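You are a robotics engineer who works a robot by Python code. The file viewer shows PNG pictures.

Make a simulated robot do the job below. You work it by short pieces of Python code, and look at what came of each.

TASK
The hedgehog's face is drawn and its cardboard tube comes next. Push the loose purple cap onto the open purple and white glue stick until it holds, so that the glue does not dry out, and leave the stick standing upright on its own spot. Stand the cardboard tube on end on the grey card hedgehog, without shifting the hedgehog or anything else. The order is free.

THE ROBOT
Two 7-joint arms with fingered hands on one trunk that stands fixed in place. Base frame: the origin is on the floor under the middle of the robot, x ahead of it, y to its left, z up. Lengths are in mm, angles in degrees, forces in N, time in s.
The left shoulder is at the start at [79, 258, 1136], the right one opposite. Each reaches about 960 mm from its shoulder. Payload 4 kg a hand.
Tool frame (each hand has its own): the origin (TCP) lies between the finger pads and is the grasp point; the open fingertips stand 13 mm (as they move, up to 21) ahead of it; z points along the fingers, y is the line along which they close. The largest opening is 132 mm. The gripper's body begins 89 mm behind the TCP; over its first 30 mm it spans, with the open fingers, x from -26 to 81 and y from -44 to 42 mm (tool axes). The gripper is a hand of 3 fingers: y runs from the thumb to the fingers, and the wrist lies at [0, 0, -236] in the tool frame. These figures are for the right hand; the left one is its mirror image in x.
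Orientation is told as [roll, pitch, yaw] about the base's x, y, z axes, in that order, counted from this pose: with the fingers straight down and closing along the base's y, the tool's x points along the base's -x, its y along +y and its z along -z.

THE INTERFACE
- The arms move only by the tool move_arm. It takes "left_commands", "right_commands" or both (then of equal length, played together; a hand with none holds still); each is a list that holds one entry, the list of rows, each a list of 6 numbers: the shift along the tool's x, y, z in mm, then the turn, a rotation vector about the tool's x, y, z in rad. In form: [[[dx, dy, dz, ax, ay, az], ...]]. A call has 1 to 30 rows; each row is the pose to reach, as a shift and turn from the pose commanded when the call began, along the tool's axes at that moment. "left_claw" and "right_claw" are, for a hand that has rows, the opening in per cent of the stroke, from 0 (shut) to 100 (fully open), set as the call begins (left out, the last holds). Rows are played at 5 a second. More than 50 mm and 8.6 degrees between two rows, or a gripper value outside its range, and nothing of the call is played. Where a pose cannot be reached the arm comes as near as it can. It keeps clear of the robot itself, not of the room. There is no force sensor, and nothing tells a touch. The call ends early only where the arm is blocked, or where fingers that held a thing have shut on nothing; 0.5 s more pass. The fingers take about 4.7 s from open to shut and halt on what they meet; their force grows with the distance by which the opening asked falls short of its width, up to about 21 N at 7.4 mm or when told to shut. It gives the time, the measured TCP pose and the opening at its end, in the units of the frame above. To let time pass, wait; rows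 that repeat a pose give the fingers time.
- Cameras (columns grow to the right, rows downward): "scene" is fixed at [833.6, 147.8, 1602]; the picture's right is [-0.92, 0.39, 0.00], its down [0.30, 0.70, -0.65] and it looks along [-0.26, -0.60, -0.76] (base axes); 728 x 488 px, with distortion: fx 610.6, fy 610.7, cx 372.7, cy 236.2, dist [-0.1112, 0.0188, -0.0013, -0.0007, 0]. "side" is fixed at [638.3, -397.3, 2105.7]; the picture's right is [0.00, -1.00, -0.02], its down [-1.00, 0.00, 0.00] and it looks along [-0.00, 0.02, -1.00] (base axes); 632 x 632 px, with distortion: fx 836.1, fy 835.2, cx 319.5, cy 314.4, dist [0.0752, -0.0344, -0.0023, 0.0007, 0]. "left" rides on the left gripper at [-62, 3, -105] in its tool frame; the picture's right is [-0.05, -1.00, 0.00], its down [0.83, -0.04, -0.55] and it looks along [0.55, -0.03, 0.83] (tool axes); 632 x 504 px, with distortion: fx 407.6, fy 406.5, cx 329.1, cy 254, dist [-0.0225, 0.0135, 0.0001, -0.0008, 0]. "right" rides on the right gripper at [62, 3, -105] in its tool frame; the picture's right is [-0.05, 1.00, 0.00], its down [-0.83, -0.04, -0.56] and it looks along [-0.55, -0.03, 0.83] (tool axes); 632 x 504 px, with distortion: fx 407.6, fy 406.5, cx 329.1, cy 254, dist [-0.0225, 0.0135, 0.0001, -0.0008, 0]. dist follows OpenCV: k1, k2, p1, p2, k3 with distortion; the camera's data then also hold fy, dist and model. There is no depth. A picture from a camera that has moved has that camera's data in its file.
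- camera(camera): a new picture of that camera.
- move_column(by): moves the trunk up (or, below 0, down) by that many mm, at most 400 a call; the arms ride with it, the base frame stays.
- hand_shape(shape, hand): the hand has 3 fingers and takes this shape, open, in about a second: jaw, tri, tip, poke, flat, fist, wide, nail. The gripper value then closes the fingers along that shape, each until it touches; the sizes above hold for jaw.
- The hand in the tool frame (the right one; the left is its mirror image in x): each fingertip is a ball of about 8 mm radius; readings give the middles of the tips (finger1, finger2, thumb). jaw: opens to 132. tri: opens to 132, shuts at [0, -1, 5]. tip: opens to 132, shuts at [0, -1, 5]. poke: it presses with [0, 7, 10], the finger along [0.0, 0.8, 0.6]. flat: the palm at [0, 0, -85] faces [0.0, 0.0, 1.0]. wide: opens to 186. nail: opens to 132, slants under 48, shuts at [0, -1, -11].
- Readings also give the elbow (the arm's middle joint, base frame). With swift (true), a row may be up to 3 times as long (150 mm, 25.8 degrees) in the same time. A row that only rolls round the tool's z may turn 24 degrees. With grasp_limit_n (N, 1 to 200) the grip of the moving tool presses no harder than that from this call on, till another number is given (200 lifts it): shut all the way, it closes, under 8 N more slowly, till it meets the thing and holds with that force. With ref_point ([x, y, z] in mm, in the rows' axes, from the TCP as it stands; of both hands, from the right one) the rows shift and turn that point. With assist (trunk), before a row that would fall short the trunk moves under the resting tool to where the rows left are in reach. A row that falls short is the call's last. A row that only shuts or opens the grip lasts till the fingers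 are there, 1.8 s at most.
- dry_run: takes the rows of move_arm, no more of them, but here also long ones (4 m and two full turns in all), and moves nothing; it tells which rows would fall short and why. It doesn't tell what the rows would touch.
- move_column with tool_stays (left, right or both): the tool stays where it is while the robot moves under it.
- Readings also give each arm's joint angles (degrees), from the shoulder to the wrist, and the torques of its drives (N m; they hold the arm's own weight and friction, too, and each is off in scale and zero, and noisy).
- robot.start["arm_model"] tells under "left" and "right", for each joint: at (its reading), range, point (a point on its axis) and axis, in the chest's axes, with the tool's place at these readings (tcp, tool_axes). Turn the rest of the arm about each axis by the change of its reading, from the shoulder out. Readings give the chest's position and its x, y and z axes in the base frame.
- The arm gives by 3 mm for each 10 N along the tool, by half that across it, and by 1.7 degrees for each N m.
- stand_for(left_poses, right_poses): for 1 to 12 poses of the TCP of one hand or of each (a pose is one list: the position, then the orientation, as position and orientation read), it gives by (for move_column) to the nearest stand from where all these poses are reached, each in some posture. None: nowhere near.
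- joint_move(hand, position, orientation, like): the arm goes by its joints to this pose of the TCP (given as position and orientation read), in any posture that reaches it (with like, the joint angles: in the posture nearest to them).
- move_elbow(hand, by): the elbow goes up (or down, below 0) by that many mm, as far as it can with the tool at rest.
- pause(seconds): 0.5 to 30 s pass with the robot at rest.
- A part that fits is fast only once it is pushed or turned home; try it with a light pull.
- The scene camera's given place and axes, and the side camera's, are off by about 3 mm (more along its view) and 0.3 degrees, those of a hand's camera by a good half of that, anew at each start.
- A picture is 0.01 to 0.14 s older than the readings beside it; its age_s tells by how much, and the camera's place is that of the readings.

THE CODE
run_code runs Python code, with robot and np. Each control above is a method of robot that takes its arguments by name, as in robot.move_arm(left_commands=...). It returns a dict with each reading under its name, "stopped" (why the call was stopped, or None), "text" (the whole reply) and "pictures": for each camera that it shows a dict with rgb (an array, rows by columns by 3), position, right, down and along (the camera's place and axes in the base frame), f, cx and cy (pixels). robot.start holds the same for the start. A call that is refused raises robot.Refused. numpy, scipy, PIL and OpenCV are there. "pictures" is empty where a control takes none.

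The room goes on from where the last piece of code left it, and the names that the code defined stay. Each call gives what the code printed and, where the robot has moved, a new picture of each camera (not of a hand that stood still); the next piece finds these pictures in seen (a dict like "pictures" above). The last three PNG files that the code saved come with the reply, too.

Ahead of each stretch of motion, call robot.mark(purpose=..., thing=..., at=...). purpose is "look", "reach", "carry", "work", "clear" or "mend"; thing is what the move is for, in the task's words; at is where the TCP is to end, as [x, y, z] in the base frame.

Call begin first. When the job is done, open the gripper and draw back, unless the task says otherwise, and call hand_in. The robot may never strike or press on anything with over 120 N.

Request:
begin()

```text
The code runs in /workdir/runs/start0.
time_s: 0.0
left_position: [565.1, -12.6, 1092.2]
left_orientation: [0.0, 0.1, 0.0]
left_gripper_width: 131.9
left_shape: jaw
left_fingertips: [[-12.4, 74.8, 5.2], [12.1, 74.1, 5.2], [0.0, -74.8, 3.8]]
left_joint angles: [105.6, 13.1, -65.2, 92.8, 95.0, -115.3, 171.4]
left_joint torques: [19.22, 2.63, 10.71, -2.75, -0.68, 0.06, 0.16]
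left_elbow: [414.8, 309.3, 1171.2]
right_position: [385.0, -530.4, 1047.0]
right_orientation: [0.0, 0.0, 0.0]
right_gripper_width: 132.0
right_shape: jaw
right_fingertips: [[12.2, 73.4, 5.5], [-12.4, 73.5, 4.9], [-0.2, -74.8, 4.1]]
right_joint angles: [-54.5, 79.5, 92.4, 106.1, -87.0, 115.5, 96.1]
right_joint torques: [7.15, 7.39, 9.4, 0.69, 0.61, 0.01, 0.03]
right_elbow: [51.6, -597.1, 1124.4]
trunk travel left (down, up): [-175.0, 287.0]
chest position: [43.7, -3.1, 1142.7]
chest axes: [[0.9772, 0.0005, -0.2125], [0.0, 1.0, 0.0021], [0.2125, -0.0021, 0.9772]]
at 0 s; pictures: scene, right, left, side
```

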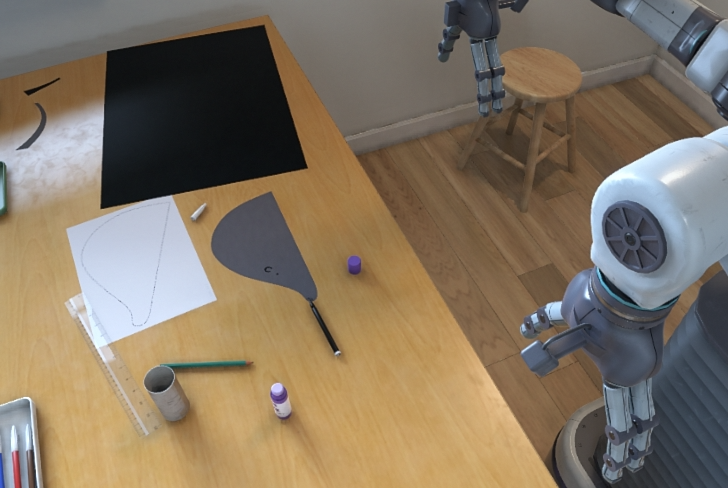

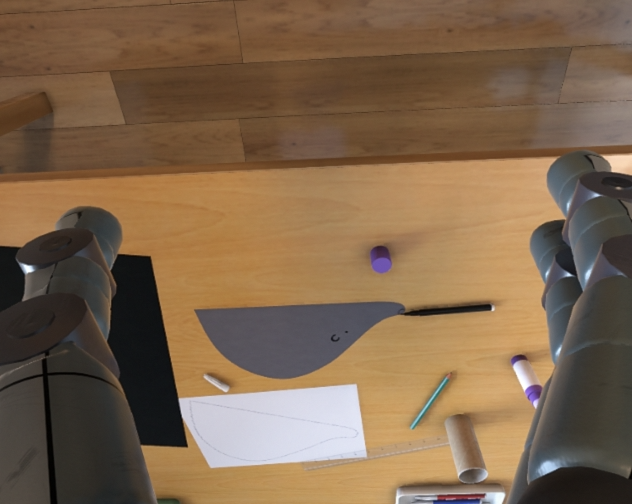

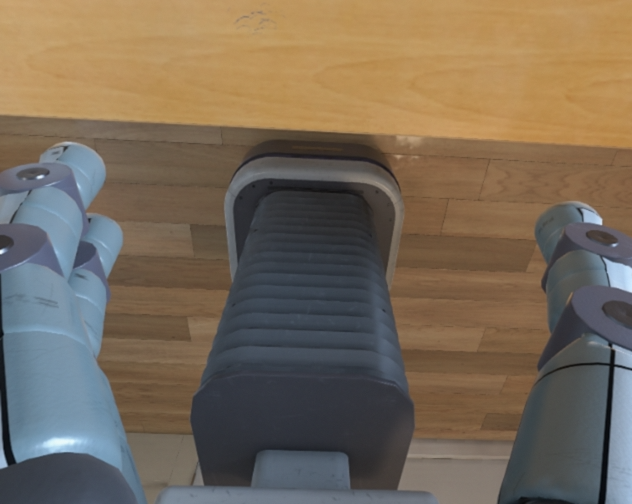

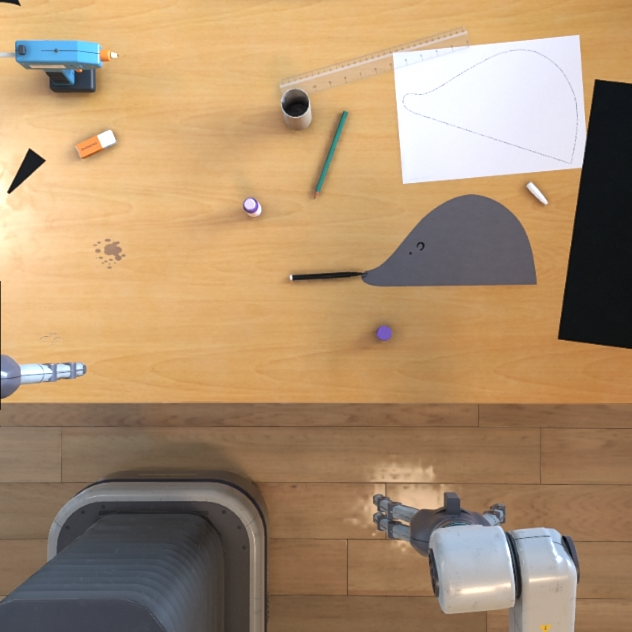

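```python
import cv2, json
from PIL import Image
S=robot.start
print(S.keys())
for k,v in S['pictures'].items():
    print(k,{a:(b if a!='rgb' else b.shape) for a,b in v.items()})
print(S['arm_model'])
def crop(p,box,sc,name):
    im=Image.fromarray(p['rgb'] if isinstance(p,dict) else p).crop(box)
    im=im.resize((int(im.width*sc),int(im.height*sc)),Image.BICUBIC); im.save(name)
P0=S['pictures']
crop(P0['scene'],(120,230,400,450),4,'a.png')
crop(P0['side'],(220,70,420,360),4,'b.png')
crop(P0['right'],(350,220,570,504),4,'c.png')
```

```text
dict_keys(['stopped', 'text', 'time_s', 'left_position', 'left_orientation', 'left_gripper_width', 'left_shape', 'left_fingertips', 'left_joint angles', 'left_joint torques', 'left_elbow', 'right_position', 'right_orientation', 'right_gripper_width', 'right_shape', 'right_fingertips', 'right_joint angles', 'right_joint torques', 'right_elbow', 'trunk travel left (down, up)', 'chest position', 'chest axes', 'pictures', 'arm_model'])
scene {'position': array([ 833.6,  147.8, 1602. ]), 'right': array([-0.9202,  0.3915,  0.    ]), 'down': array([ 0.2963,  0.6965, -0.6535]), 'along': array([-0.2558, -0.6013, -0.7569]), 'f': 610.6, 'cx': 372.7, 'cy': 236.2, 'fy': 610.7, 'dist': array([-0.1112,  0.0188, -0.0013, -0.0007,  0.    ]), 'model': 'radial', 'age_s': 0.04, 'rgb': (488, 728, 3)}
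right {'position': array([ 322.1, -526.4, 1152.2]), 'right': array([5.010e-02, 9.988e-01, 1.000e-04]), 'down': array([ 0.8305, -0.0418,  0.5555]), 'along': array([ 0.5547, -0.0277, -0.8315]), 'f': 407.6, 'cx': 329.1, 'cy': 254.0, 'fy': 406.5, 'dist': array([-0.0225,  0.0135,  0.0001, -0.0008,  0.    ]), 'model': 'radial', 'age_s': 0.039, 'rgb': (504, 632, 3)}
left {'position': array([ 626.8,   -8.9, 1197.5]), 'right': array([ 5.320e-02, -9.986e-01, -9.000e-04]), 'down': array([-0.8304, -0.0447,  0.5554]), 'along': array([-0.5546, -0.0288, -0.8316]), 'f': 407.6, 'cx': 329.1, 'cy': 254.0, 'fy': 406.5, 'dist': array([-0.0225,  0.0135,  0.0001, -0.0008,  0.    ]), 'model': 'radial', 'age_s': 0.036, 'rgb': (504, 632, 3)}
side {'position': array([ 638.3, -397.3, 2105.7]), 'right': array([ 0.    , -0.9998, -0.0174]), 'down': array([-1.    ,  0.    ,  0.0028]), 'along': array([-0.0028,  0.0174, -0.9998]), 'f': 836.1, 'cx': 319.5, 'cy': 314.4, 'fy': 835.2, 'dist': array([ 0.0752, -0.0344, -0.0023,  0.0007,  0.    ]), 'model': 'radial', 'age_s': 0.04, 'rgb': (632, 632, 3)}
{'left': {'at': [105.56, 13.14, -65.19, 92.75, 94.95, -115.27, 171.45], 'range': [[-66.0, 170.0], [-23.0, 147.0], [-147.0, 147.0], [2.0, 144.0], [-164.0, 164.0], [-115.0, 115.0], [-172.0, 172.0]], 'point': [[35.4, 187.1, -0.2], [35.4, 260.6, -0.3], [130.9, 283.8, 26.6], [356.4, 310.0, 104.0], [390.7, 209.5, 166.5], [463.4, -7.0, 293.9], [475.2, -7.1, 240.2]], 'axis': [[-0.0005, -1.0, 0.0021], [-0.2721, 0.0021, 0.9623], [-0.9372, -0.2274, -0.2645], [0.3386, -0.4106, -0.8466], [-0.0388, 0.8929, -0.4486], [-0.9659, -0.1486, -0.2122], [-0.2151, 0.0032, 0.9766]], 'slides': [False, False, False, False, False, False, False], 'tcp': [514.2, -7.7, 63.1], 'tool_axes': [[-0.9766, 0.0001, -0.2151], [0.0008, 1.0, -0.0031], [0.2151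, -0.0032, -0.9766]]}, 'right': {'at': [-54.54, 79.45, 92.4, 106.12, -87.02, 115.45, 96.12], 'range': [[-66.0, 170.0], [-23.0, 147.0], [-147.0, 147.0], [2.0, 144.0], [-164.0, 164.0], [-115.0, 115.0], [-172.0, 172.0]], 'point': [[35.2, -182.2, 0.6], [35.2, -255.7, 0.7], [20.0, -355.9, -9.9], [8.9, -595.4, -15.7], [104.6, -615.1, 59.5], [296.5, -525.5, 212.8], [308.3, -525.7, 159.1]], 'axis': [[-0.0005, -1.0, 0.0021], [-0.5834, 0.002, 0.8122], [-0.1491, -0.9833, -0.1048], [-0.6163, 0.0096, 0.7875], [0.7843, 0.0981, 0.6126], [-0.1033, 0.9943, -0.0269], [0.2154, -0.0041, -0.9765]], 'slides': [False, False, False, False, False, False, False], 'tcp': [347.4, -526.5, -18.0], 'tool_axes': [[-0.9765, -0.0001, -0.2154], [0.0007, 1.0, -0.004], [0.2154, -0.0041, -0.9765]]}}
at 0 s; pictures: a.png, b.png, c.png
```

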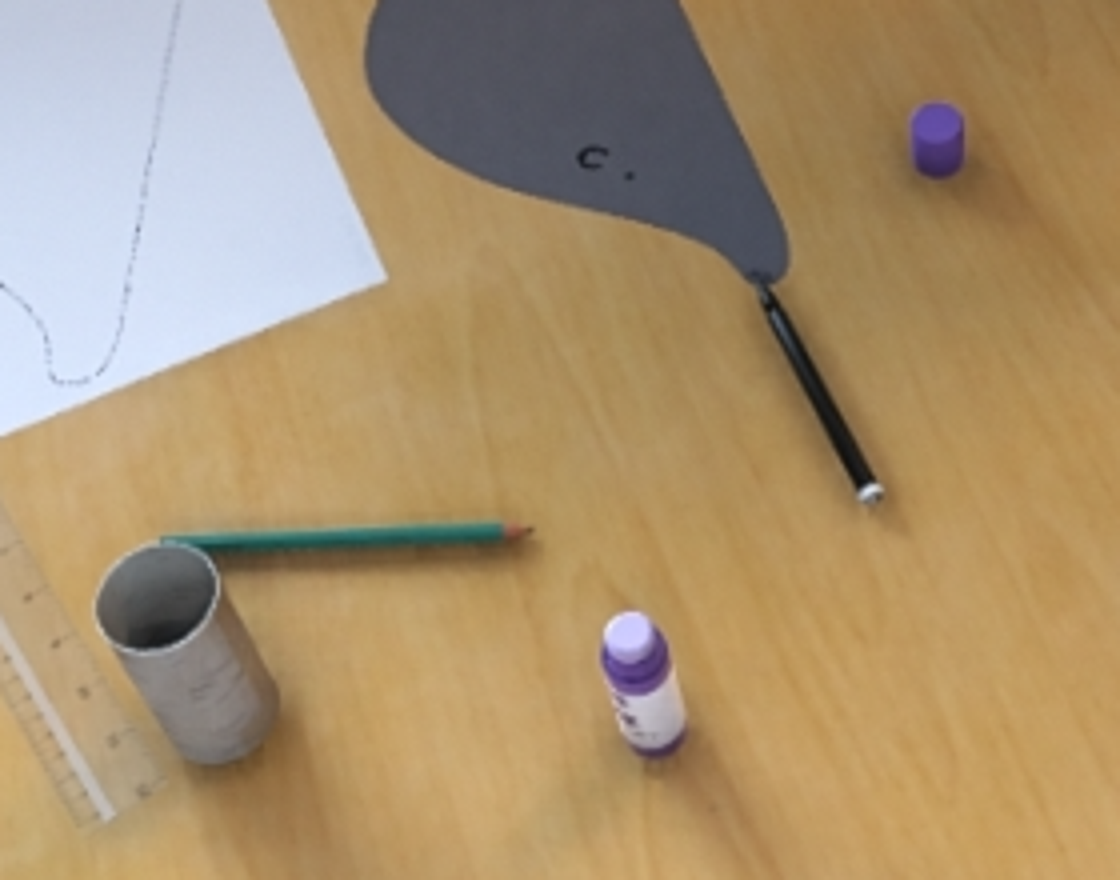

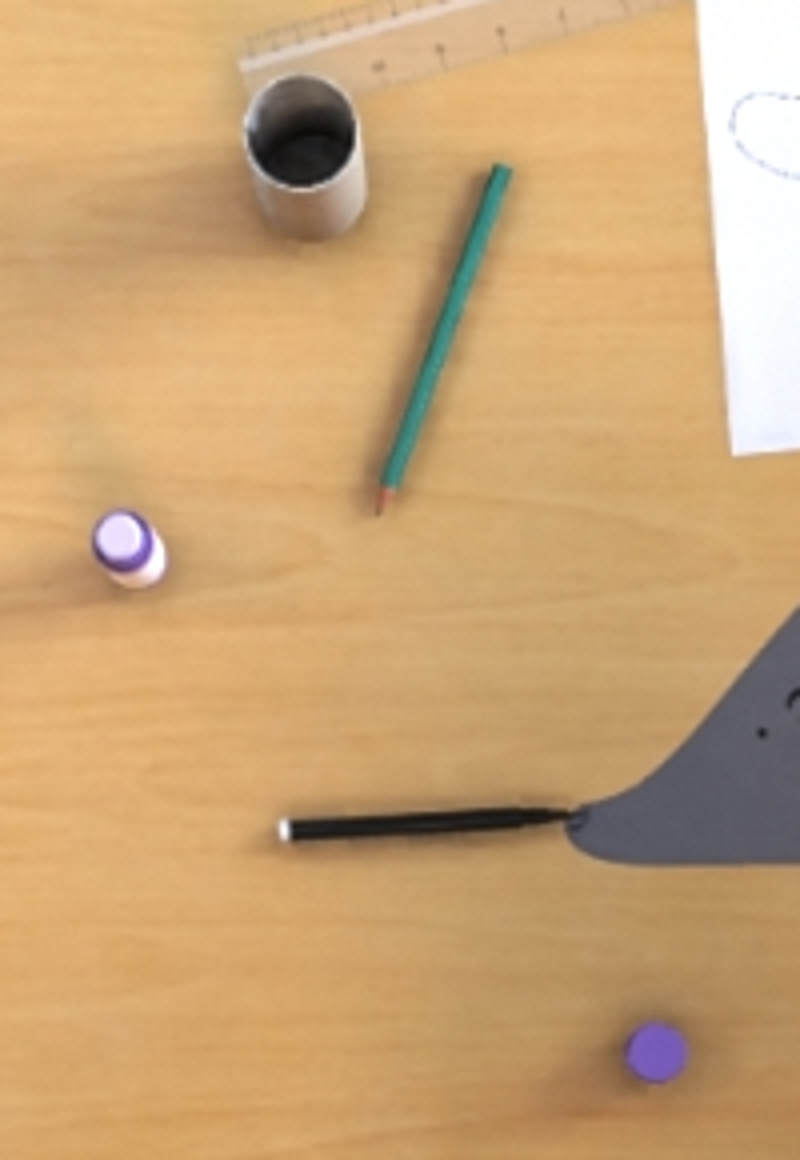

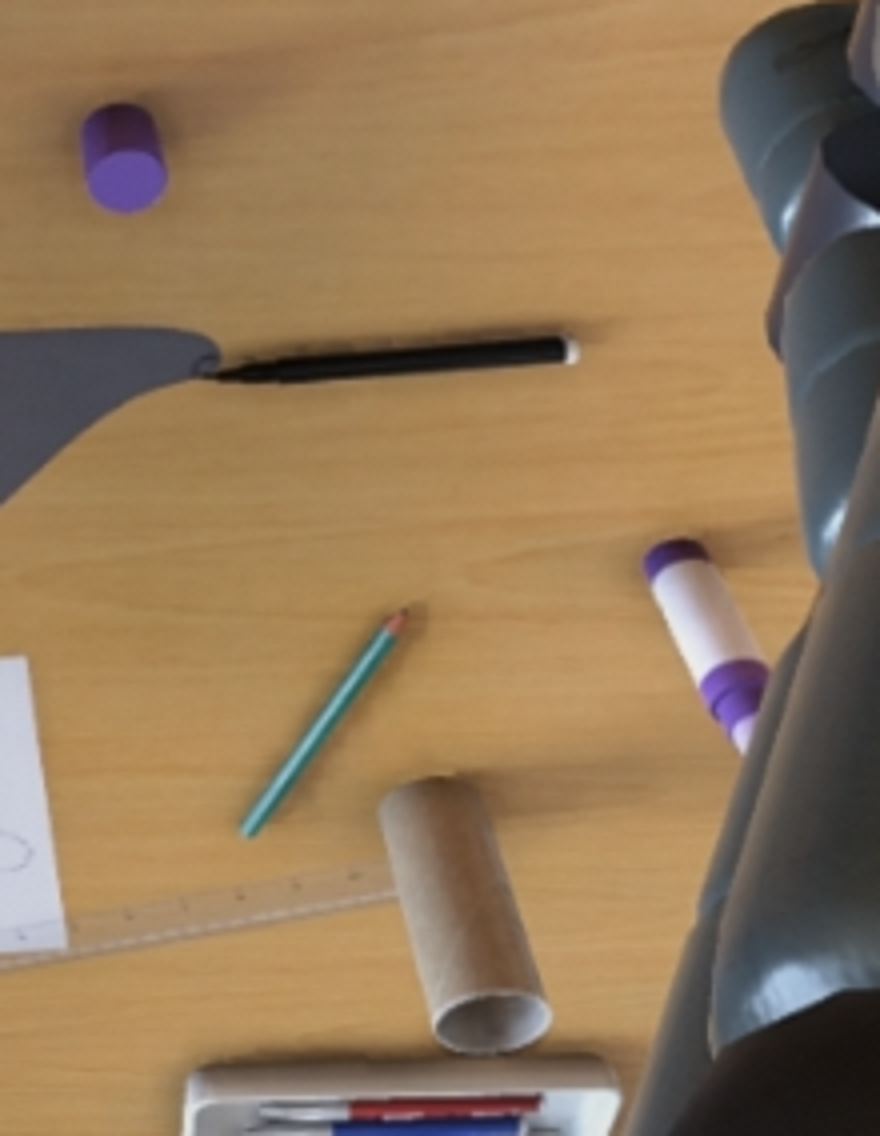

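```python
def KD(p):
    K=np.array([[p['f'],0,p['cx']],[0,p.get('fy',p['f']),p['cy']],[0,0,1.]]); return K,np.array(p['dist'],float)
def RC(p):
    R=np.array([p['right'],p['down'],p['along']],float)
    U,_,V=np.linalg.svd(R); return U@V
def ray(p,uv):
    K,D=KD(p)
    n=cv2.undistortPointsIter(np.array([[uv]],float),K,D,None,None,(3,100,1e-9))[0,0]
    d=RC(p).T@np.array([n[0],n[1],1.]); return np.array(p['position'],float),d/np.linalg.norm(d)
def proj(p,X):
    X=np.atleast_2d(np.array(X,float)); K,D=KD(p)
    Xc=(X-np.array(p['position']))@RC(p).T
    return cv2.projectPoints(Xc,np.zeros(3),np.zeros(3),K,D)[0][:,0,:]
def tri(obs):
    A=np.zeros((3,3));b=np.zeros(3)
    for p,uv in obs:
        o,d=ray(p,uv);M=np.eye(3)-np.outer(d,d);A+=M;b+=M@o
    X=np.linalg.solve(A,b)
    return X.round(1),[(proj(p,X)[0]-uv).round(1).tolist() for p,uv in obs]
def onz(p,uv,z):
    o,d=ray(p,uv);return (o+d*(z-o[2])/d[2]).round(1)
sc,sd,rt=P0['scene'],P0['side'],P0['right']
A=lambda x,y:(120+(x+.5)/4-.5,230+(y+.5)/4-.5)
B=lambda x,y:(220+(x+.5)/4-.5,70+(y+.5)/4-.5)
C=lambda x,y:(350+(x+.5)/4-.5,220+(y+.5)/4-.5)
print('captop',tri([(sc,A(938,122)),(sd,B(657,1052)),(rt,C(127,181))]))
print('tubetop',tri([(sc,A(157,598)),(sd,B(301,131)),(rt,C(492,1021))]))
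print('gluetop',tri([(sc,A(630,632)),(sd,B(120,533))]))
print('penciltip',tri([(sc,A(534,530)),(sd,B(379,514)),(rt,C(406,608))]))
print('pencilend',tri([(sc,A(162,543)),(sd,B(503,166)),(rt,C(247,833))]))
print('penend',tri([(sc,A(872,494)),(sd,B(282,829)),(rt,C(573,350))]))
print('papercorner',tri([(sc,A(387,279)),(sd,B(733,456)),(rt,C(25,657))]))
print('hedge corner',tri([(sc,(271.5,191.5)),(sd,(536,284)),(rt,(194.5,309.5))]))
print('black corner',tri([(sc,(307.5,168)),(sd,(558.5,339)),(rt,(150.5,256))]))
```

```text
captop (array([ 602.9, -478.7,  762.4]), [[-0.2, 1.1], [0.9, 1.5], [0.2, 1.6]])
tubetop (array([ 956.1, -338.6,  827.5]), [[-0.3, 0.7], [0.7, 0.7], [0.2, 0.5]])
gluetop (array([ 804.5, -267.3,  820.9]), [[-1.1, 0.1], [-0.3, 1.0]])
penciltip (array([ 822.6, -366. ,  740.1]), [[-0.3, 0.8], [0.5, 1.0], [0.0, 0.7]])
pencilend (array([ 963.2, -416.8,  740.8]), [[-0.3, 0.7], [0.8, 0.7], [0.3, 0.5]])
penend (array([ 693.1, -326.8,  743.4]), [[-0.3, 1.2], [0.7, 1.6], [-0.1, 1.4]])
papercorner (array([ 846.9, -510.5,  737.2]), [[0.2, 0.7], [0.8, 0.4], [0.2, 0.7]])
hedge corner (array([ 682.1, -726.1,  736.8]), [[-0.0, 0.7], [1.0, 0.9], [0.6, 0.9]])
black corner (array([ 593. , -761.3,  737.2]), [[0.3, 0.9], [0.6, 0.8], [-0.5, 1.5]])
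at 0 s; pictures: none, as the robot has not moved
```

```python
def sf(poses):
    try:
        r=robot.stand_for(right_poses=poses); return r['text']
    except Exception as e: return str(e)
for name,pos in [('cap',[603,-479,755]),('stick',[804,-267,815]),('stickhi',[804,-267,870]),('tube',[956,-339,810]),('hedge',[740,-630,810])]:
    for pitch in [0,-15,-30,-45]:
        print(name,pitch,sf([pos+[0,pitch,0]]))
```

```text
cap 0 by: 0.0
cap -15 by: 0.0
cap -30 by: 0.0
cap -45 by: 0.0
stick 0 by: -100.0
stick -15 by: -100.0
stick -30 by: -100.0
stick -45 by: 0.0
stickhi 0 by: -100.0
stickhi -15 by: -100.0
stickhi -30 by: -100.0
stickhi -45 by: 0.0
tube 0 by: None
tube -15 by: None
tube -30 by: None
tube -45 by: -100.0
hedge 0 by: None
hedge -15 by: -100.0
hedge -30 by: -100.0
hedge -45 by: -100.0
at 0 s; pictures: scene, side
```

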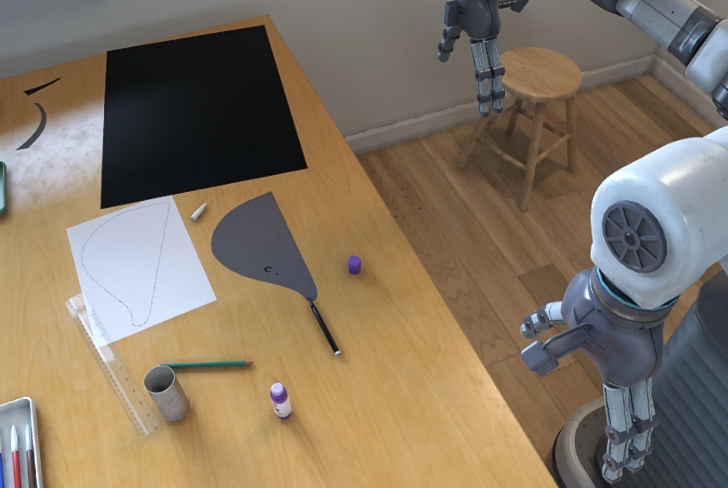

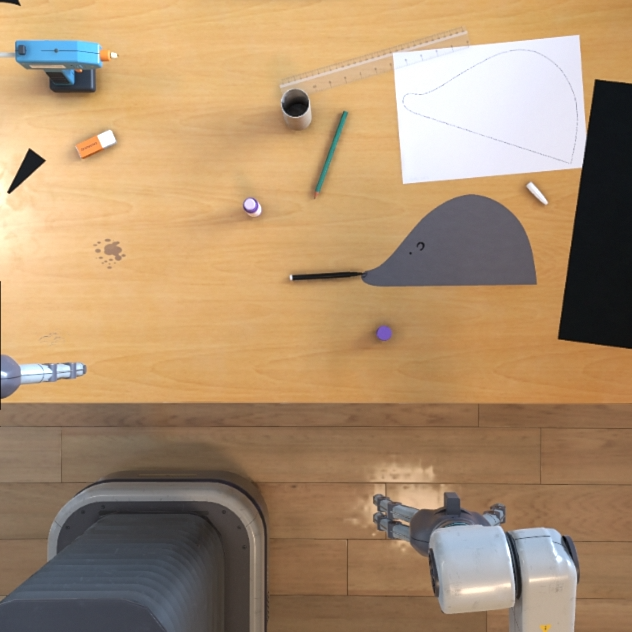

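```python
from scipy.spatial.transform import Rotation as Rot, Slerp
def snap(cam,n=6):
    ps=[robot.camera(camera=cam)['pictures'][cam] for _ in range(n)]
    p=dict(ps[-1]); p['f32']=np.mean([q['rgb'].astype(np.float32) for q in ps],0); p['rgb']=p['f32'].round().astype(np.uint8)
    return p
Q0={c:snap(c) for c in ['scene','side','right']}
def zoom(p,c,h,s,pts=None):
    x0,y0=int(c[0]-h),int(c[1]-h)
    M=np.array([[s,0,-(x0)*s+(s-1)/2],[0,s,-(y0)*s+(s-1)/2]],float)
    im=cv2.warpAffine(p['rgb'],M,(2*h*s,2*h*s),flags=cv2.INTER_CUBIC)
    if pts is not None:
        for u,v in pts:
            q=M@[u,v,1]; cv2.circle(im,(int(round(q[0])),int(round(q[1]))),1,(0,255,0),-1)
    return im
def save(ims,name):
    Image.fromarray(np.hstack(ims)).save(name)
save([zoom(Q0['scene'],(281,401),25,10),zoom(Q0['side'],(252,207),25,10),zoom(Q0['right'],(526,380),25,10)],'a.png')
save([zoom(Q0['scene'],(354,265),25,10),zoom(Q0['side'],(384,333),25,10),zoom(Q0['right'],(381,259),25,10)],'b.png')
print(Q0['right']['position'],Q0['right']['along'])
```

```text
[ 322.1 -526.4 1152.2] [ 0.5547 -0.0277 -0.8315]
at 0 s; pictures: a.png, b.png
```

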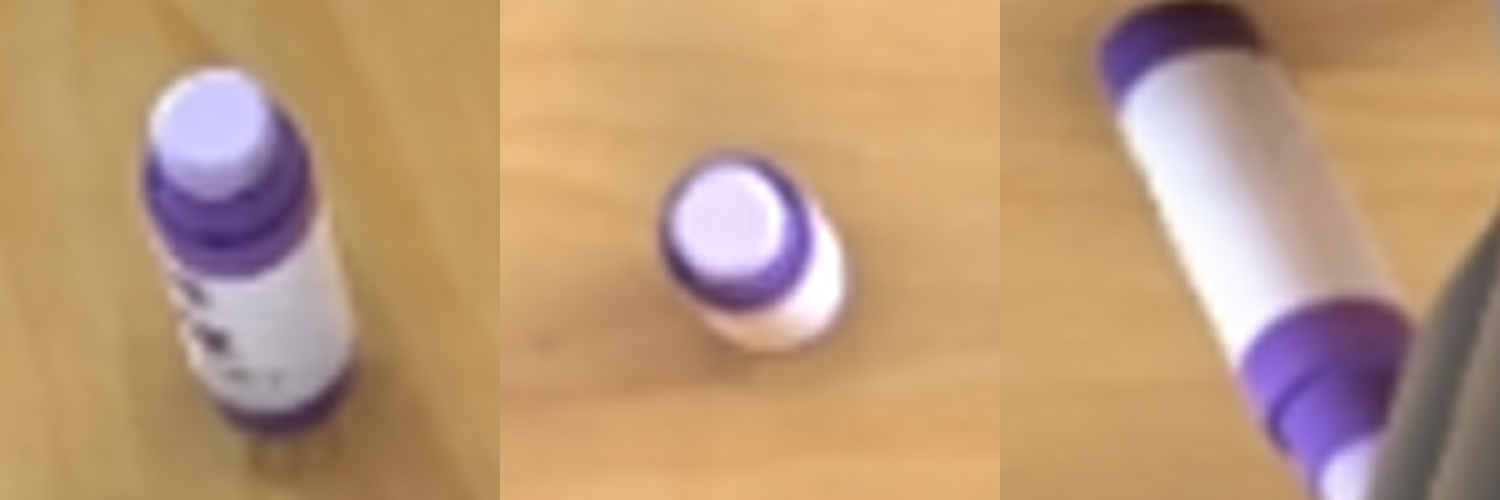

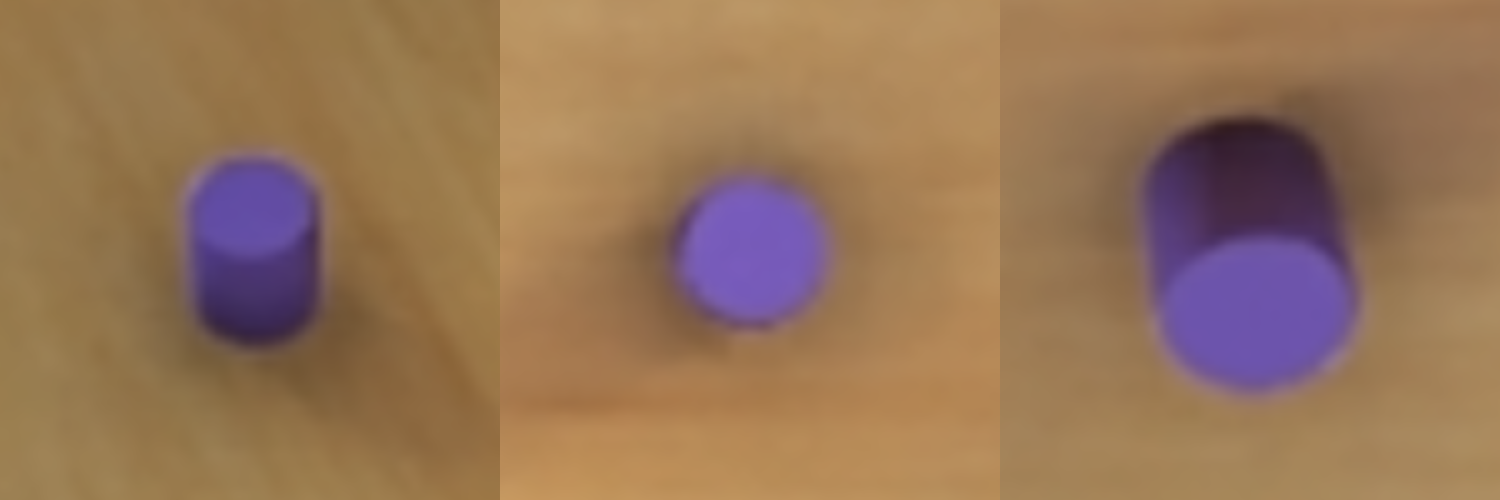

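```python
from scipy.optimize import least_squares
obs=[
 [('scene',A(938,122)),('side',B(657,1052)),('right',C(127,181))],
 [('scene',A(157,598)),('side',B(301,131)),('right',C(492,1021))],
 [('scene',A(630,632)),('side',B(120,533))],
 [('scene',A(534,530)),('side',B(379,514)),('right',C(406,608))],
 [('scene',A(162,543)),('side',B(503,166)),('right',C(247,833))],
 [('scene',A(872,494)),('side',B(282,829)),('right',C(573,350))],
 [('scene',A(387,279)),('side',B(733,456)),('right',C(25,657))],
 [('scene',(271.5,191.5)),('side',(536,284)),('right',(194.5,309.5))],
 [('scene',(307.5,168)),('side',(558.5,339)),('right',(150.5,256))],
 [('scene',(66.5,229)),('side',(579.5,35.5)),('right',(210.5,467))],
 [('scene',(100.5,208)),('side',(595.5,79.5)),('right',(187.5,447))],
]
def adj(p,e):
    q=dict(p);R=RC(p);R2=Rot.from_rotvec(np.radians(e[3:])).as_matrix()@R
    q['position']=np.array(p['position'])+R.T@e[:3];q['right'],q['down'],q['along']=R2;return q
cams=['scene','side','right']
X0=np.array([tri([(P0[c],uv) for c,uv in o])[0] for o in obs])
sig=np.array([[2,2,4,.2,.2,.2],[2,2,4,.2,.2,.2],[1.1,1.1,2,.12,.12,.12]])
def res(x):
    E=x[:18].reshape(3,6);X=x[18:].reshape(-1,3)
    Pc={c:adj(P0[c],E[i]) for i,c in enumerate(cams)}
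    r=[(E/sig).ravel()]
    for o,Xi in zip(obs,X):
        for c,uv in o:r.append((proj(Pc[c],Xi)[0]-uv)/.35)
    r.append((X[6:,2]-X[6:,2].mean())/.3)
    return np.concatenate(r)
s=least_squares(res,np.r_[np.zeros(18),X0.ravel()])
E0=s.x[:18].reshape(3,6);print(E0.round(2));X1=s.x[18:].reshape(-1,3);print(X1.round(1),s.cost)
QA={c:adj(Q0[c],E0[i]) for i,c in enumerate(cams)}
def circ(x,y,z,r,n=28):
    t=np.linspace(0,2*np.pi,n,endpoint=False);return np.c_[x+r*np.cos(t),y+r*np.sin(t),np.full(n,z)]
zt=X1[6:,2].mean()-.3
sx,sy,sz=X1[2]
M=np.vstack([circ(sx,sy,zt,12.2),circ(sx,sy,zt+65,12.2),circ(sx,sy,zt+76,10.3),circ(sx,sy,sz,8.3)])
save([zoom(QA[c],k,28,9,proj(QA[c],M)) for c,k in zip(cams,[(281,401),(252,207),(526,380)])],'a.png')
cx_,cy_,cz_=X1[0]
M=np.vstack([circ(cx_,cy_,zt,12.),circ(cx_,cy_,cz_,12.)])
save([zoom(QA[c],k,25,10,proj(QA[c],M)) for c,k in zip(cams,[(354,265),(384,333),(381,259)])],'b.png')
tx,ty,tz=X1[1]
M=np.vstack([circ(tx,ty,zt,21.5),circ(tx,ty,tz,21.5)])
save([zoom(QA[c],k,42,6,proj(QA[c],M)) for c,k in zip(cams,[(166,393),(296,109),(466,448)])],'c.png')
```

```text
[[-0.1   1.79  2.34  0.01 -0.05 -0.25]
 [ 0.63  1.13 -1.45  0.07 -0.02  0.06]
 [-0.06  0.38 -0.67  0.05 -0.    0.06]]
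[[ 602.  -478.8  761.9]
 [ 954.5 -338.6  828.7]
 [ 803.3 -268.   817.4]
 [ 821.4 -366.   740.9]
 [ 961.5 -416.7  742.4]
 [ 692.3 -326.8  743.5]
 [ 845.7 -510.5  737.7]
 [ 681.  -726.   737.5]
 [ 592.  -761.2  737.5]
 [1079.2 -790.2  737.3]
 [1008.9 -817.3  737.6]] 16.000651487476432
at 0 s; pictures: a.png, b.png, c.png
```

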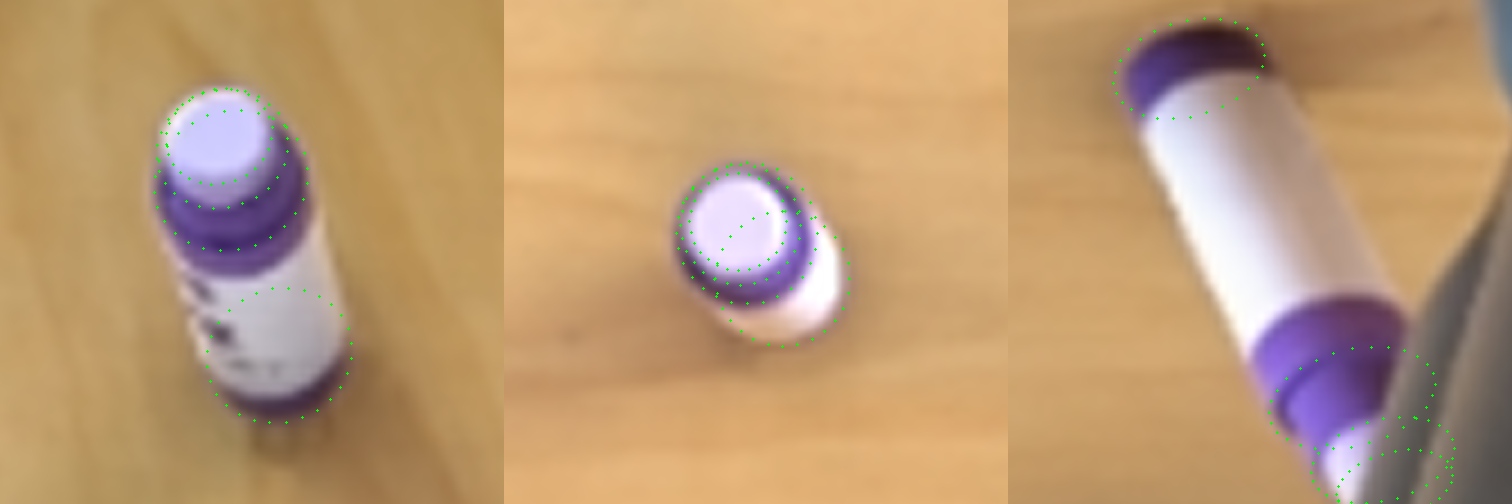

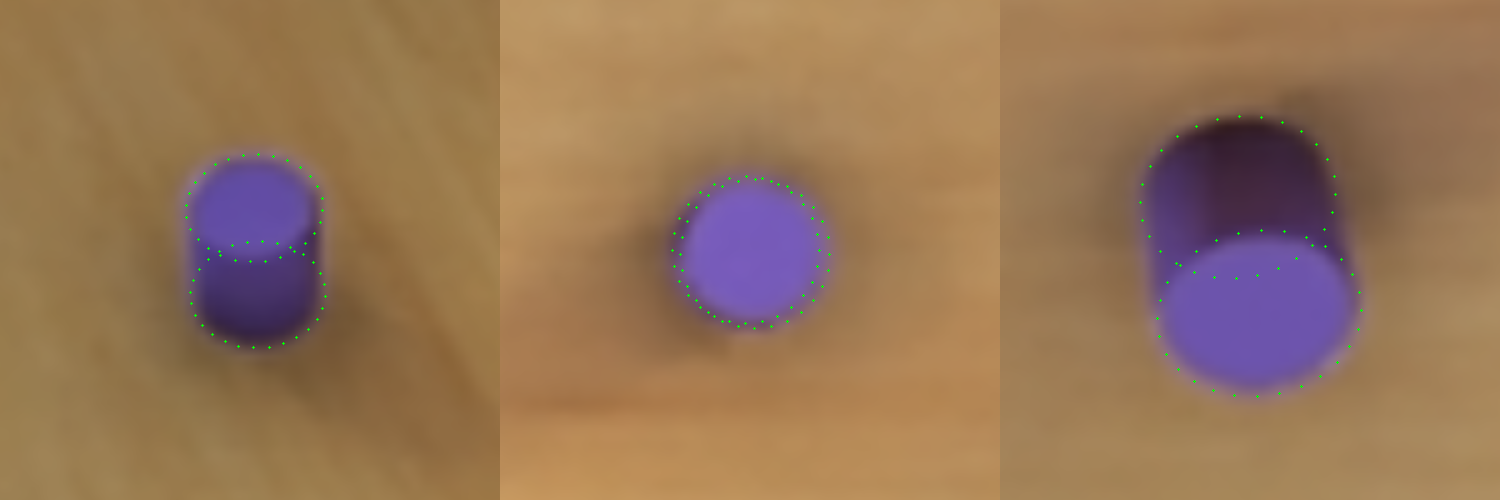

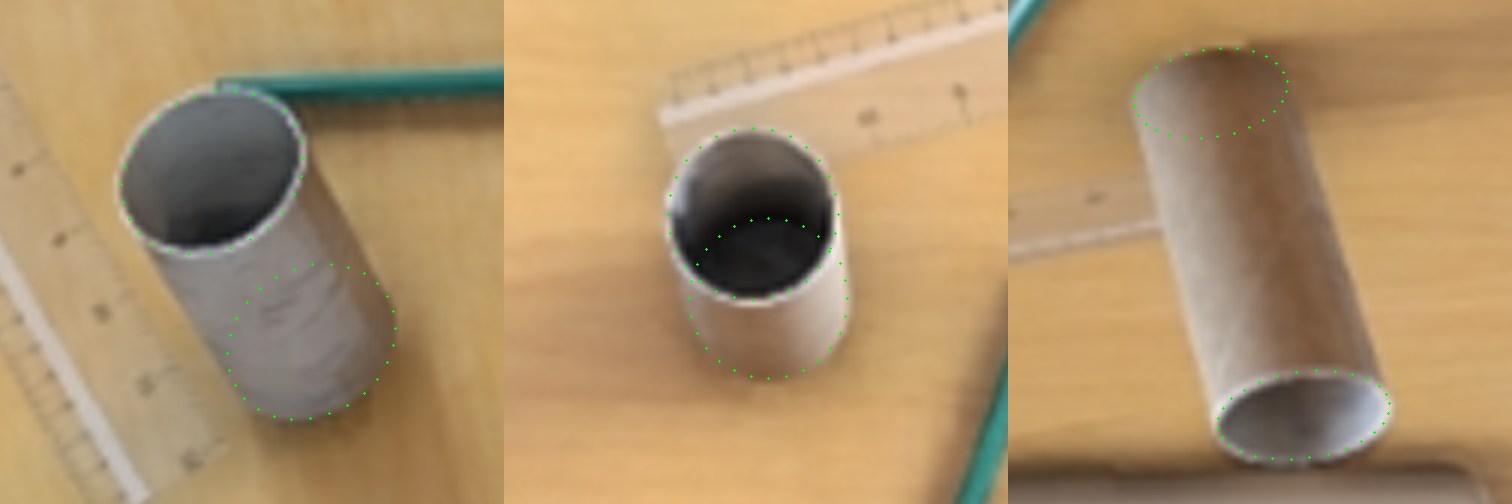

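```python
for x in [780,800,820,830,840,850,860,880]:
    print('stick',x,sf([[x,-268,815,0,0,0],[x,-268,865,0,0,0]]))
for p in [-35,-40,-45,-50,-55,-60]:
    print('tube',p,[sf([[x,-339,805,0,p,-8],[x,-339,850,0,p,-8]]) for x in (955,975,995)])
# hedgehog outline
g=Q0['side']['f32']; m=((g[...,2]>g[...,0]-5)&(g.sum(2)<450)&(g.sum(2)>60)).astype(np.uint8)
m[:185]=0;m[295:]=0;m[:,:362]=0;m[:,545:]=0
m=cv2.morphologyEx(m,cv2.MORPH_CLOSE,np.ones((7,7),np.uint8))
dt=cv2.distanceTransform(m,cv2.DIST_L2,5);v,u=np.unravel_index(dt.argmax(),dt.shape)
print('inscribed',onz(QA['side'],(u,v),737.5),dt.max()*1.637)
vv,uu=np.nonzero(m);print('centroid',onz(QA['side'],(uu.mean(),vv.mean()),737.5))
print('edge',onz(QA['side'],(300,403),737))
```

```text
stick 780 by: -100.0
stick 800 by: -100.0
stick 820 by: None
stick 830 by: None
stick 840 by: None
stick 850 by: None
stick 860 by: None
stick 880 by: None
tube -35 ['by: None', 'by: None', 'by: None']
tube -40 ['by: -100.0', 'by: None', 'by: None']
tube -45 ['by: -100.0', 'by: -100.0', 'by: None']
tube -50 ['by: -100.0', 'by: -100.0', 'by: -100.0']
tube -55 ['by: -100.0', 'by: -100.0', 'by: -100.0']
tube -60 ['by: -100.0', 'by: -100.0', 'by: -100.0']
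inscribed [ 752.9 -621.   737.5] 71.92649
centroid [ 739.7 -603.7  737.5]
edge [ 486.1 -342.8  737. ]
at 0 s; pictures: scene, side
```

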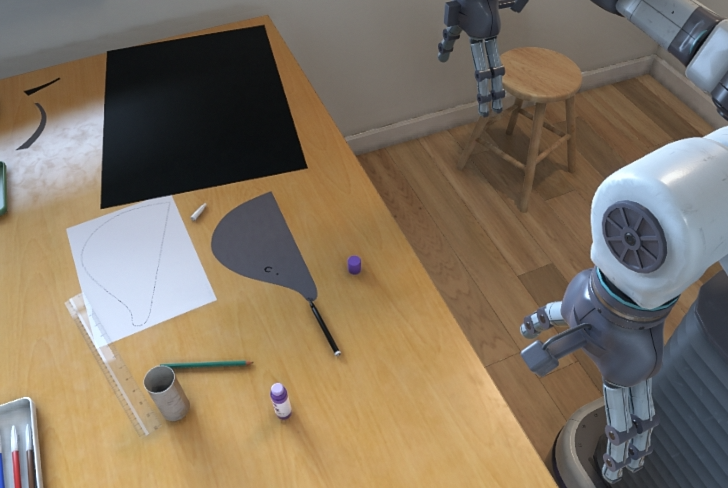

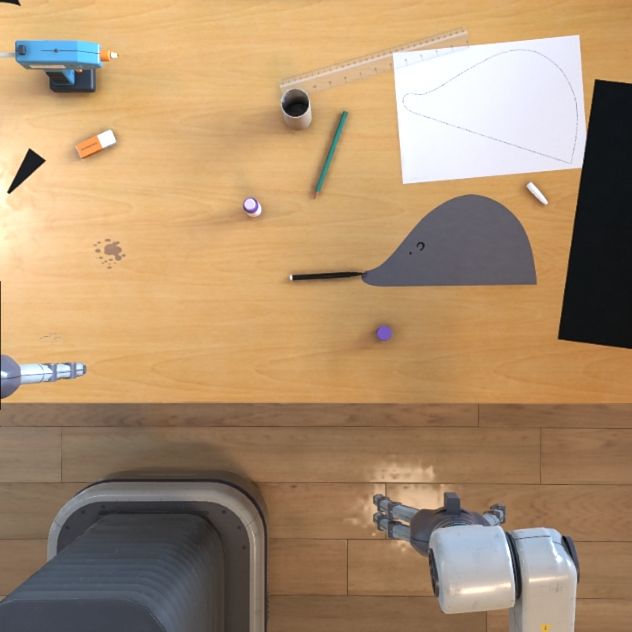

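```python
for x in [803,806,809,812,815,818]:
    print('stick',x,sf([[x,-268,810,0,0,0]]),sf([[x,-268,850,0,0,0]]))
for x in [760,780,800,820]:
    print('low',x,sf([[x,-268,600,0,0,0]]),sf([[x,-268,700,0,0,0]]))
R0=np.diag([-1.,1,-1])
def Rm(o): return Rot.from_euler('xyz',o,degrees=True).as_matrix()@R0
def ori(R): return Rot.from_matrix(R@R0).as_euler('xyz',degrees=True)
print(Rm([0,-45,0]).round(2))
```

```text
stick 803 by: -100.0 by: -100.0
stick 806 by: -100.0 by: -100.0
stick 809 by: -100.0 by: -100.0
stick 812 by: -100.0 by: -100.0
stick 815 by: -100.0 by: -100.0
stick 818 by: -100.0 by: None
low 760 by: -100.0 by: -100.0
low 780 by: -100.0 by: -100.0
low 800 by: None by: -100.0
low 820 by: None by: None
[[-0.71  0.    0.71]
 [ 0.    1.    0.  ]
 [-0.71  0.   -0.71]]
at 0 s; pictures: scene, side
```

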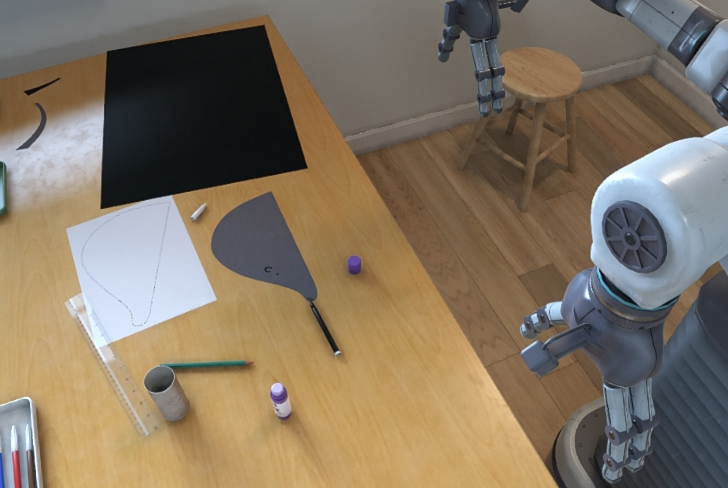

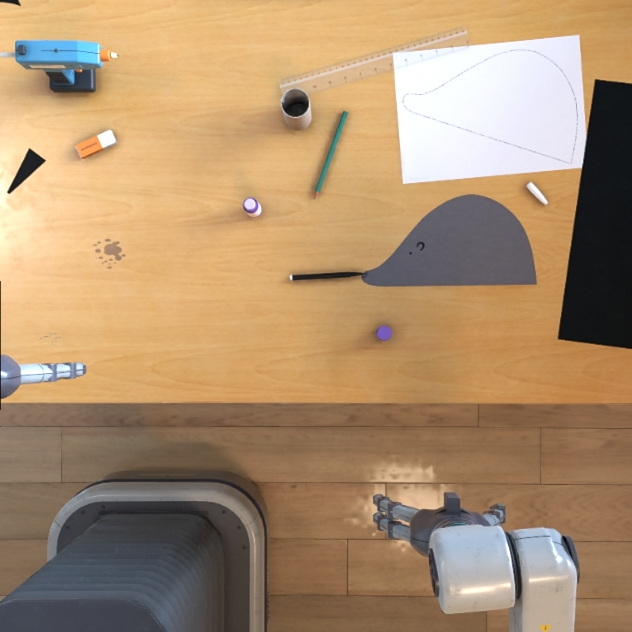

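```python
robot.mark(purpose="reach",thing="purple cap",at=[385,-530,907])
r=robot.move_column(by=-140);print(r['text'])
```

```text
time_s: 2.4
left_position: [562.0, -12.1, 955.1]
left_orientation: [-0.2, -0.2, -0.2]
left_gripper_width: 131.9
left_shape: jaw
left_fingertips: [[-12.4, 74.8, 5.2], [12.1, 74.1, 5.2], [0.0, -74.8, 3.8]]
left_joint angles: [152.0, 20.4, -90.9, 102.5, 124.9, -93.6, 172.9]
left_joint torques: [14.69, 4.6, 9.49, -7.88, -0.86, 0.19, 0.15]
left_elbow: [424.9, 345.6, 1149.8]
right_position: [381.9, -531.6, 908.2]
right_orientation: [0.2, -0.3, 0.0]
right_gripper_width: 132.0
right_shape: jaw
right_fingertips: [[12.2, 73.4, 5.5], [-12.4, 73.5, 4.9], [-0.2, -74.8, 4.1]]
right_joint angles: [-66.1, 66.8, 120.9, 112.9, -77.1, 115.3, 93.0]
right_joint torques: [2.51, 1.22, 8.84, -0.84, 0.52, -0.05, 0.08]
right_elbow: [49.7, -585.2, 979.5]
trunk travel left (down, up): [-35.0, 427.0]
chest position: [123.6, -2.1, 974.9]
chest axes: [[0.8949, 0.0008, -0.4463], [0.0, 1.0, 0.0019], [0.4463, -0.0017, 0.8949]]
at 2 s; pictures: scene, right, left, side
```

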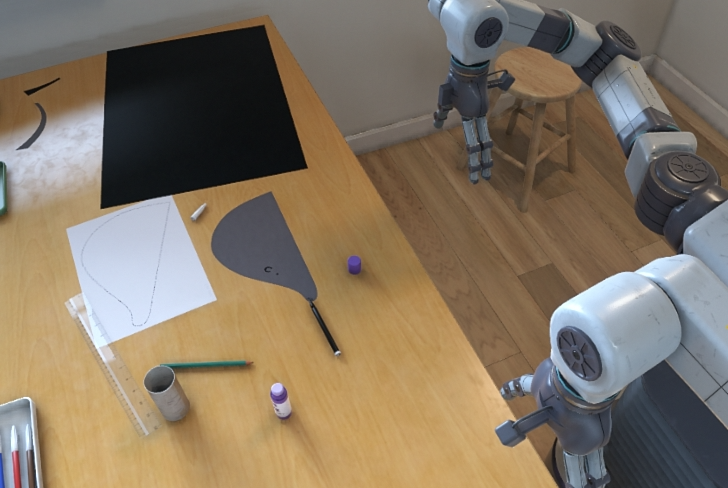

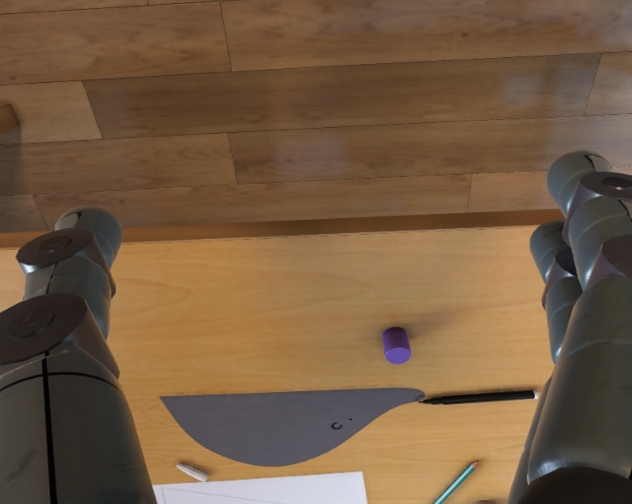

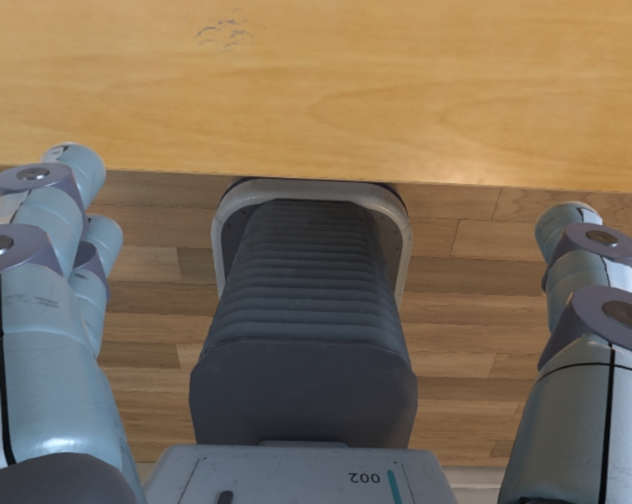

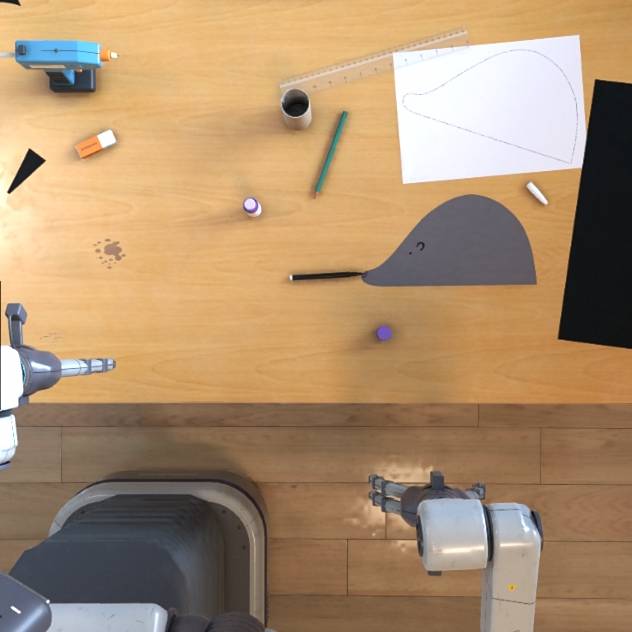

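```python
Q1=snap('right')
LOG=[]
cmd={'p':np.array(r['right_position'],float),'R':Rm(r['right_orientation'])}
def rel(poses):
    return [[*(cmd['R'].T@(np.array(p)-cmd['p'])).tolist(),*Rot.from_matrix(cmd['R'].T@R).as_rotvec().tolist()] for p,R in poses]
def path(ctrl,o=None,n=10,ease=True):
    # Bezier from the commanded pose through control points, orientation blended on the way
    pts=np.array([cmd['p']]+[np.array(c,float) for c in ctrl])
    R1=cmd['R'] if o is None else (Rm(o) if np.ndim(o)==1 else o)
    sl=Slerp([0,1],Rot.from_matrix([cmd['R'],R1]))
    def bz(t):
        q=pts.copy()
        while len(q)>1:q=q[:-1]*(1-t)+q[1:]*t
        return q[0]
    T=np.linspace(0,1,200);Pp=np.array([bz(t) for t in T]);L=np.r_[0,np.cumsum(np.linalg.norm(np.diff(Pp,axis=0),axis=1))]+T*1e-6
    out=[]
    for i in range(1,n+1):
        s=i/n
        if ease:s=.25*s+.75*(3*s*s-2*s**3)
        s=min(1,s);out.append((bz(np.interp(s*L[-1],L,T)),sl(s).as_matrix()))
    return out
def dry(poses):
    return robot.dry_run(right_commands=[rel(poses)])['text']
def show(r):
    print('t',r['time_s'],'stopped',r['stopped'],'cmd',cmd['p'].round(1),ori(cmd['R']).round(1))
    for k in ['right_position','right_orientation','right_gripper_width','right_fingertips','right_joint angles','right_joint torques','right_elbow','chest position']:print('  ',k,r[k])
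def go(poses,**kw):
    global r
    r=robot.move_arm(right_commands=[rel(poses)],**kw)
    cmd['p'],cmd['R']=np.array(poses[-1][0],float),poses[-1][1]
    LOG.append((cmd['p'].copy(),cmd['R'].copy(),r));show(r)
    if r['stopped']:print(r['text'])
    return r
pp=path([[540,-490,900],[602,-480.3,860],[602,-480.3,795]],[0,0,0],12)
print(dry(pp+[([602,-480,758],Rm([0,0,0])),([602,-480,850],Rm([0,0,0])),([803,-268,860],Rm([0,0,0])),([803,-268,810],Rm([0,0,0])),([803,-268,900],Rm([0,0,0])),([900,-330,900],Rm([0,-35,0])),([955,-339,815],Rm([0,-35,0])),([955,-339,850],Rm([0,-35,0])),([745,-620,850],Rm([0,-35,-25])),([745,-620,815],Rm([0,-35,-25]))]))
```

```text
right hand would fall short: row 15, 16, 17, 18, 19, 20 (row 15: joint 2 at its end (1 is at the shoulder); short by 21.0 mm and 0.0 degrees; another posture of the arm reaches the last pose; with assist the robot looks for a place from which the rows are in reach)
right fingertips at the last pose, as now bent (base frame): [[771.0, -549.0, 803.0], [789.0, -557.0, 817.0], [717.0, -687.0, 811.0]]
at 2 s; pictures: scene, side
```

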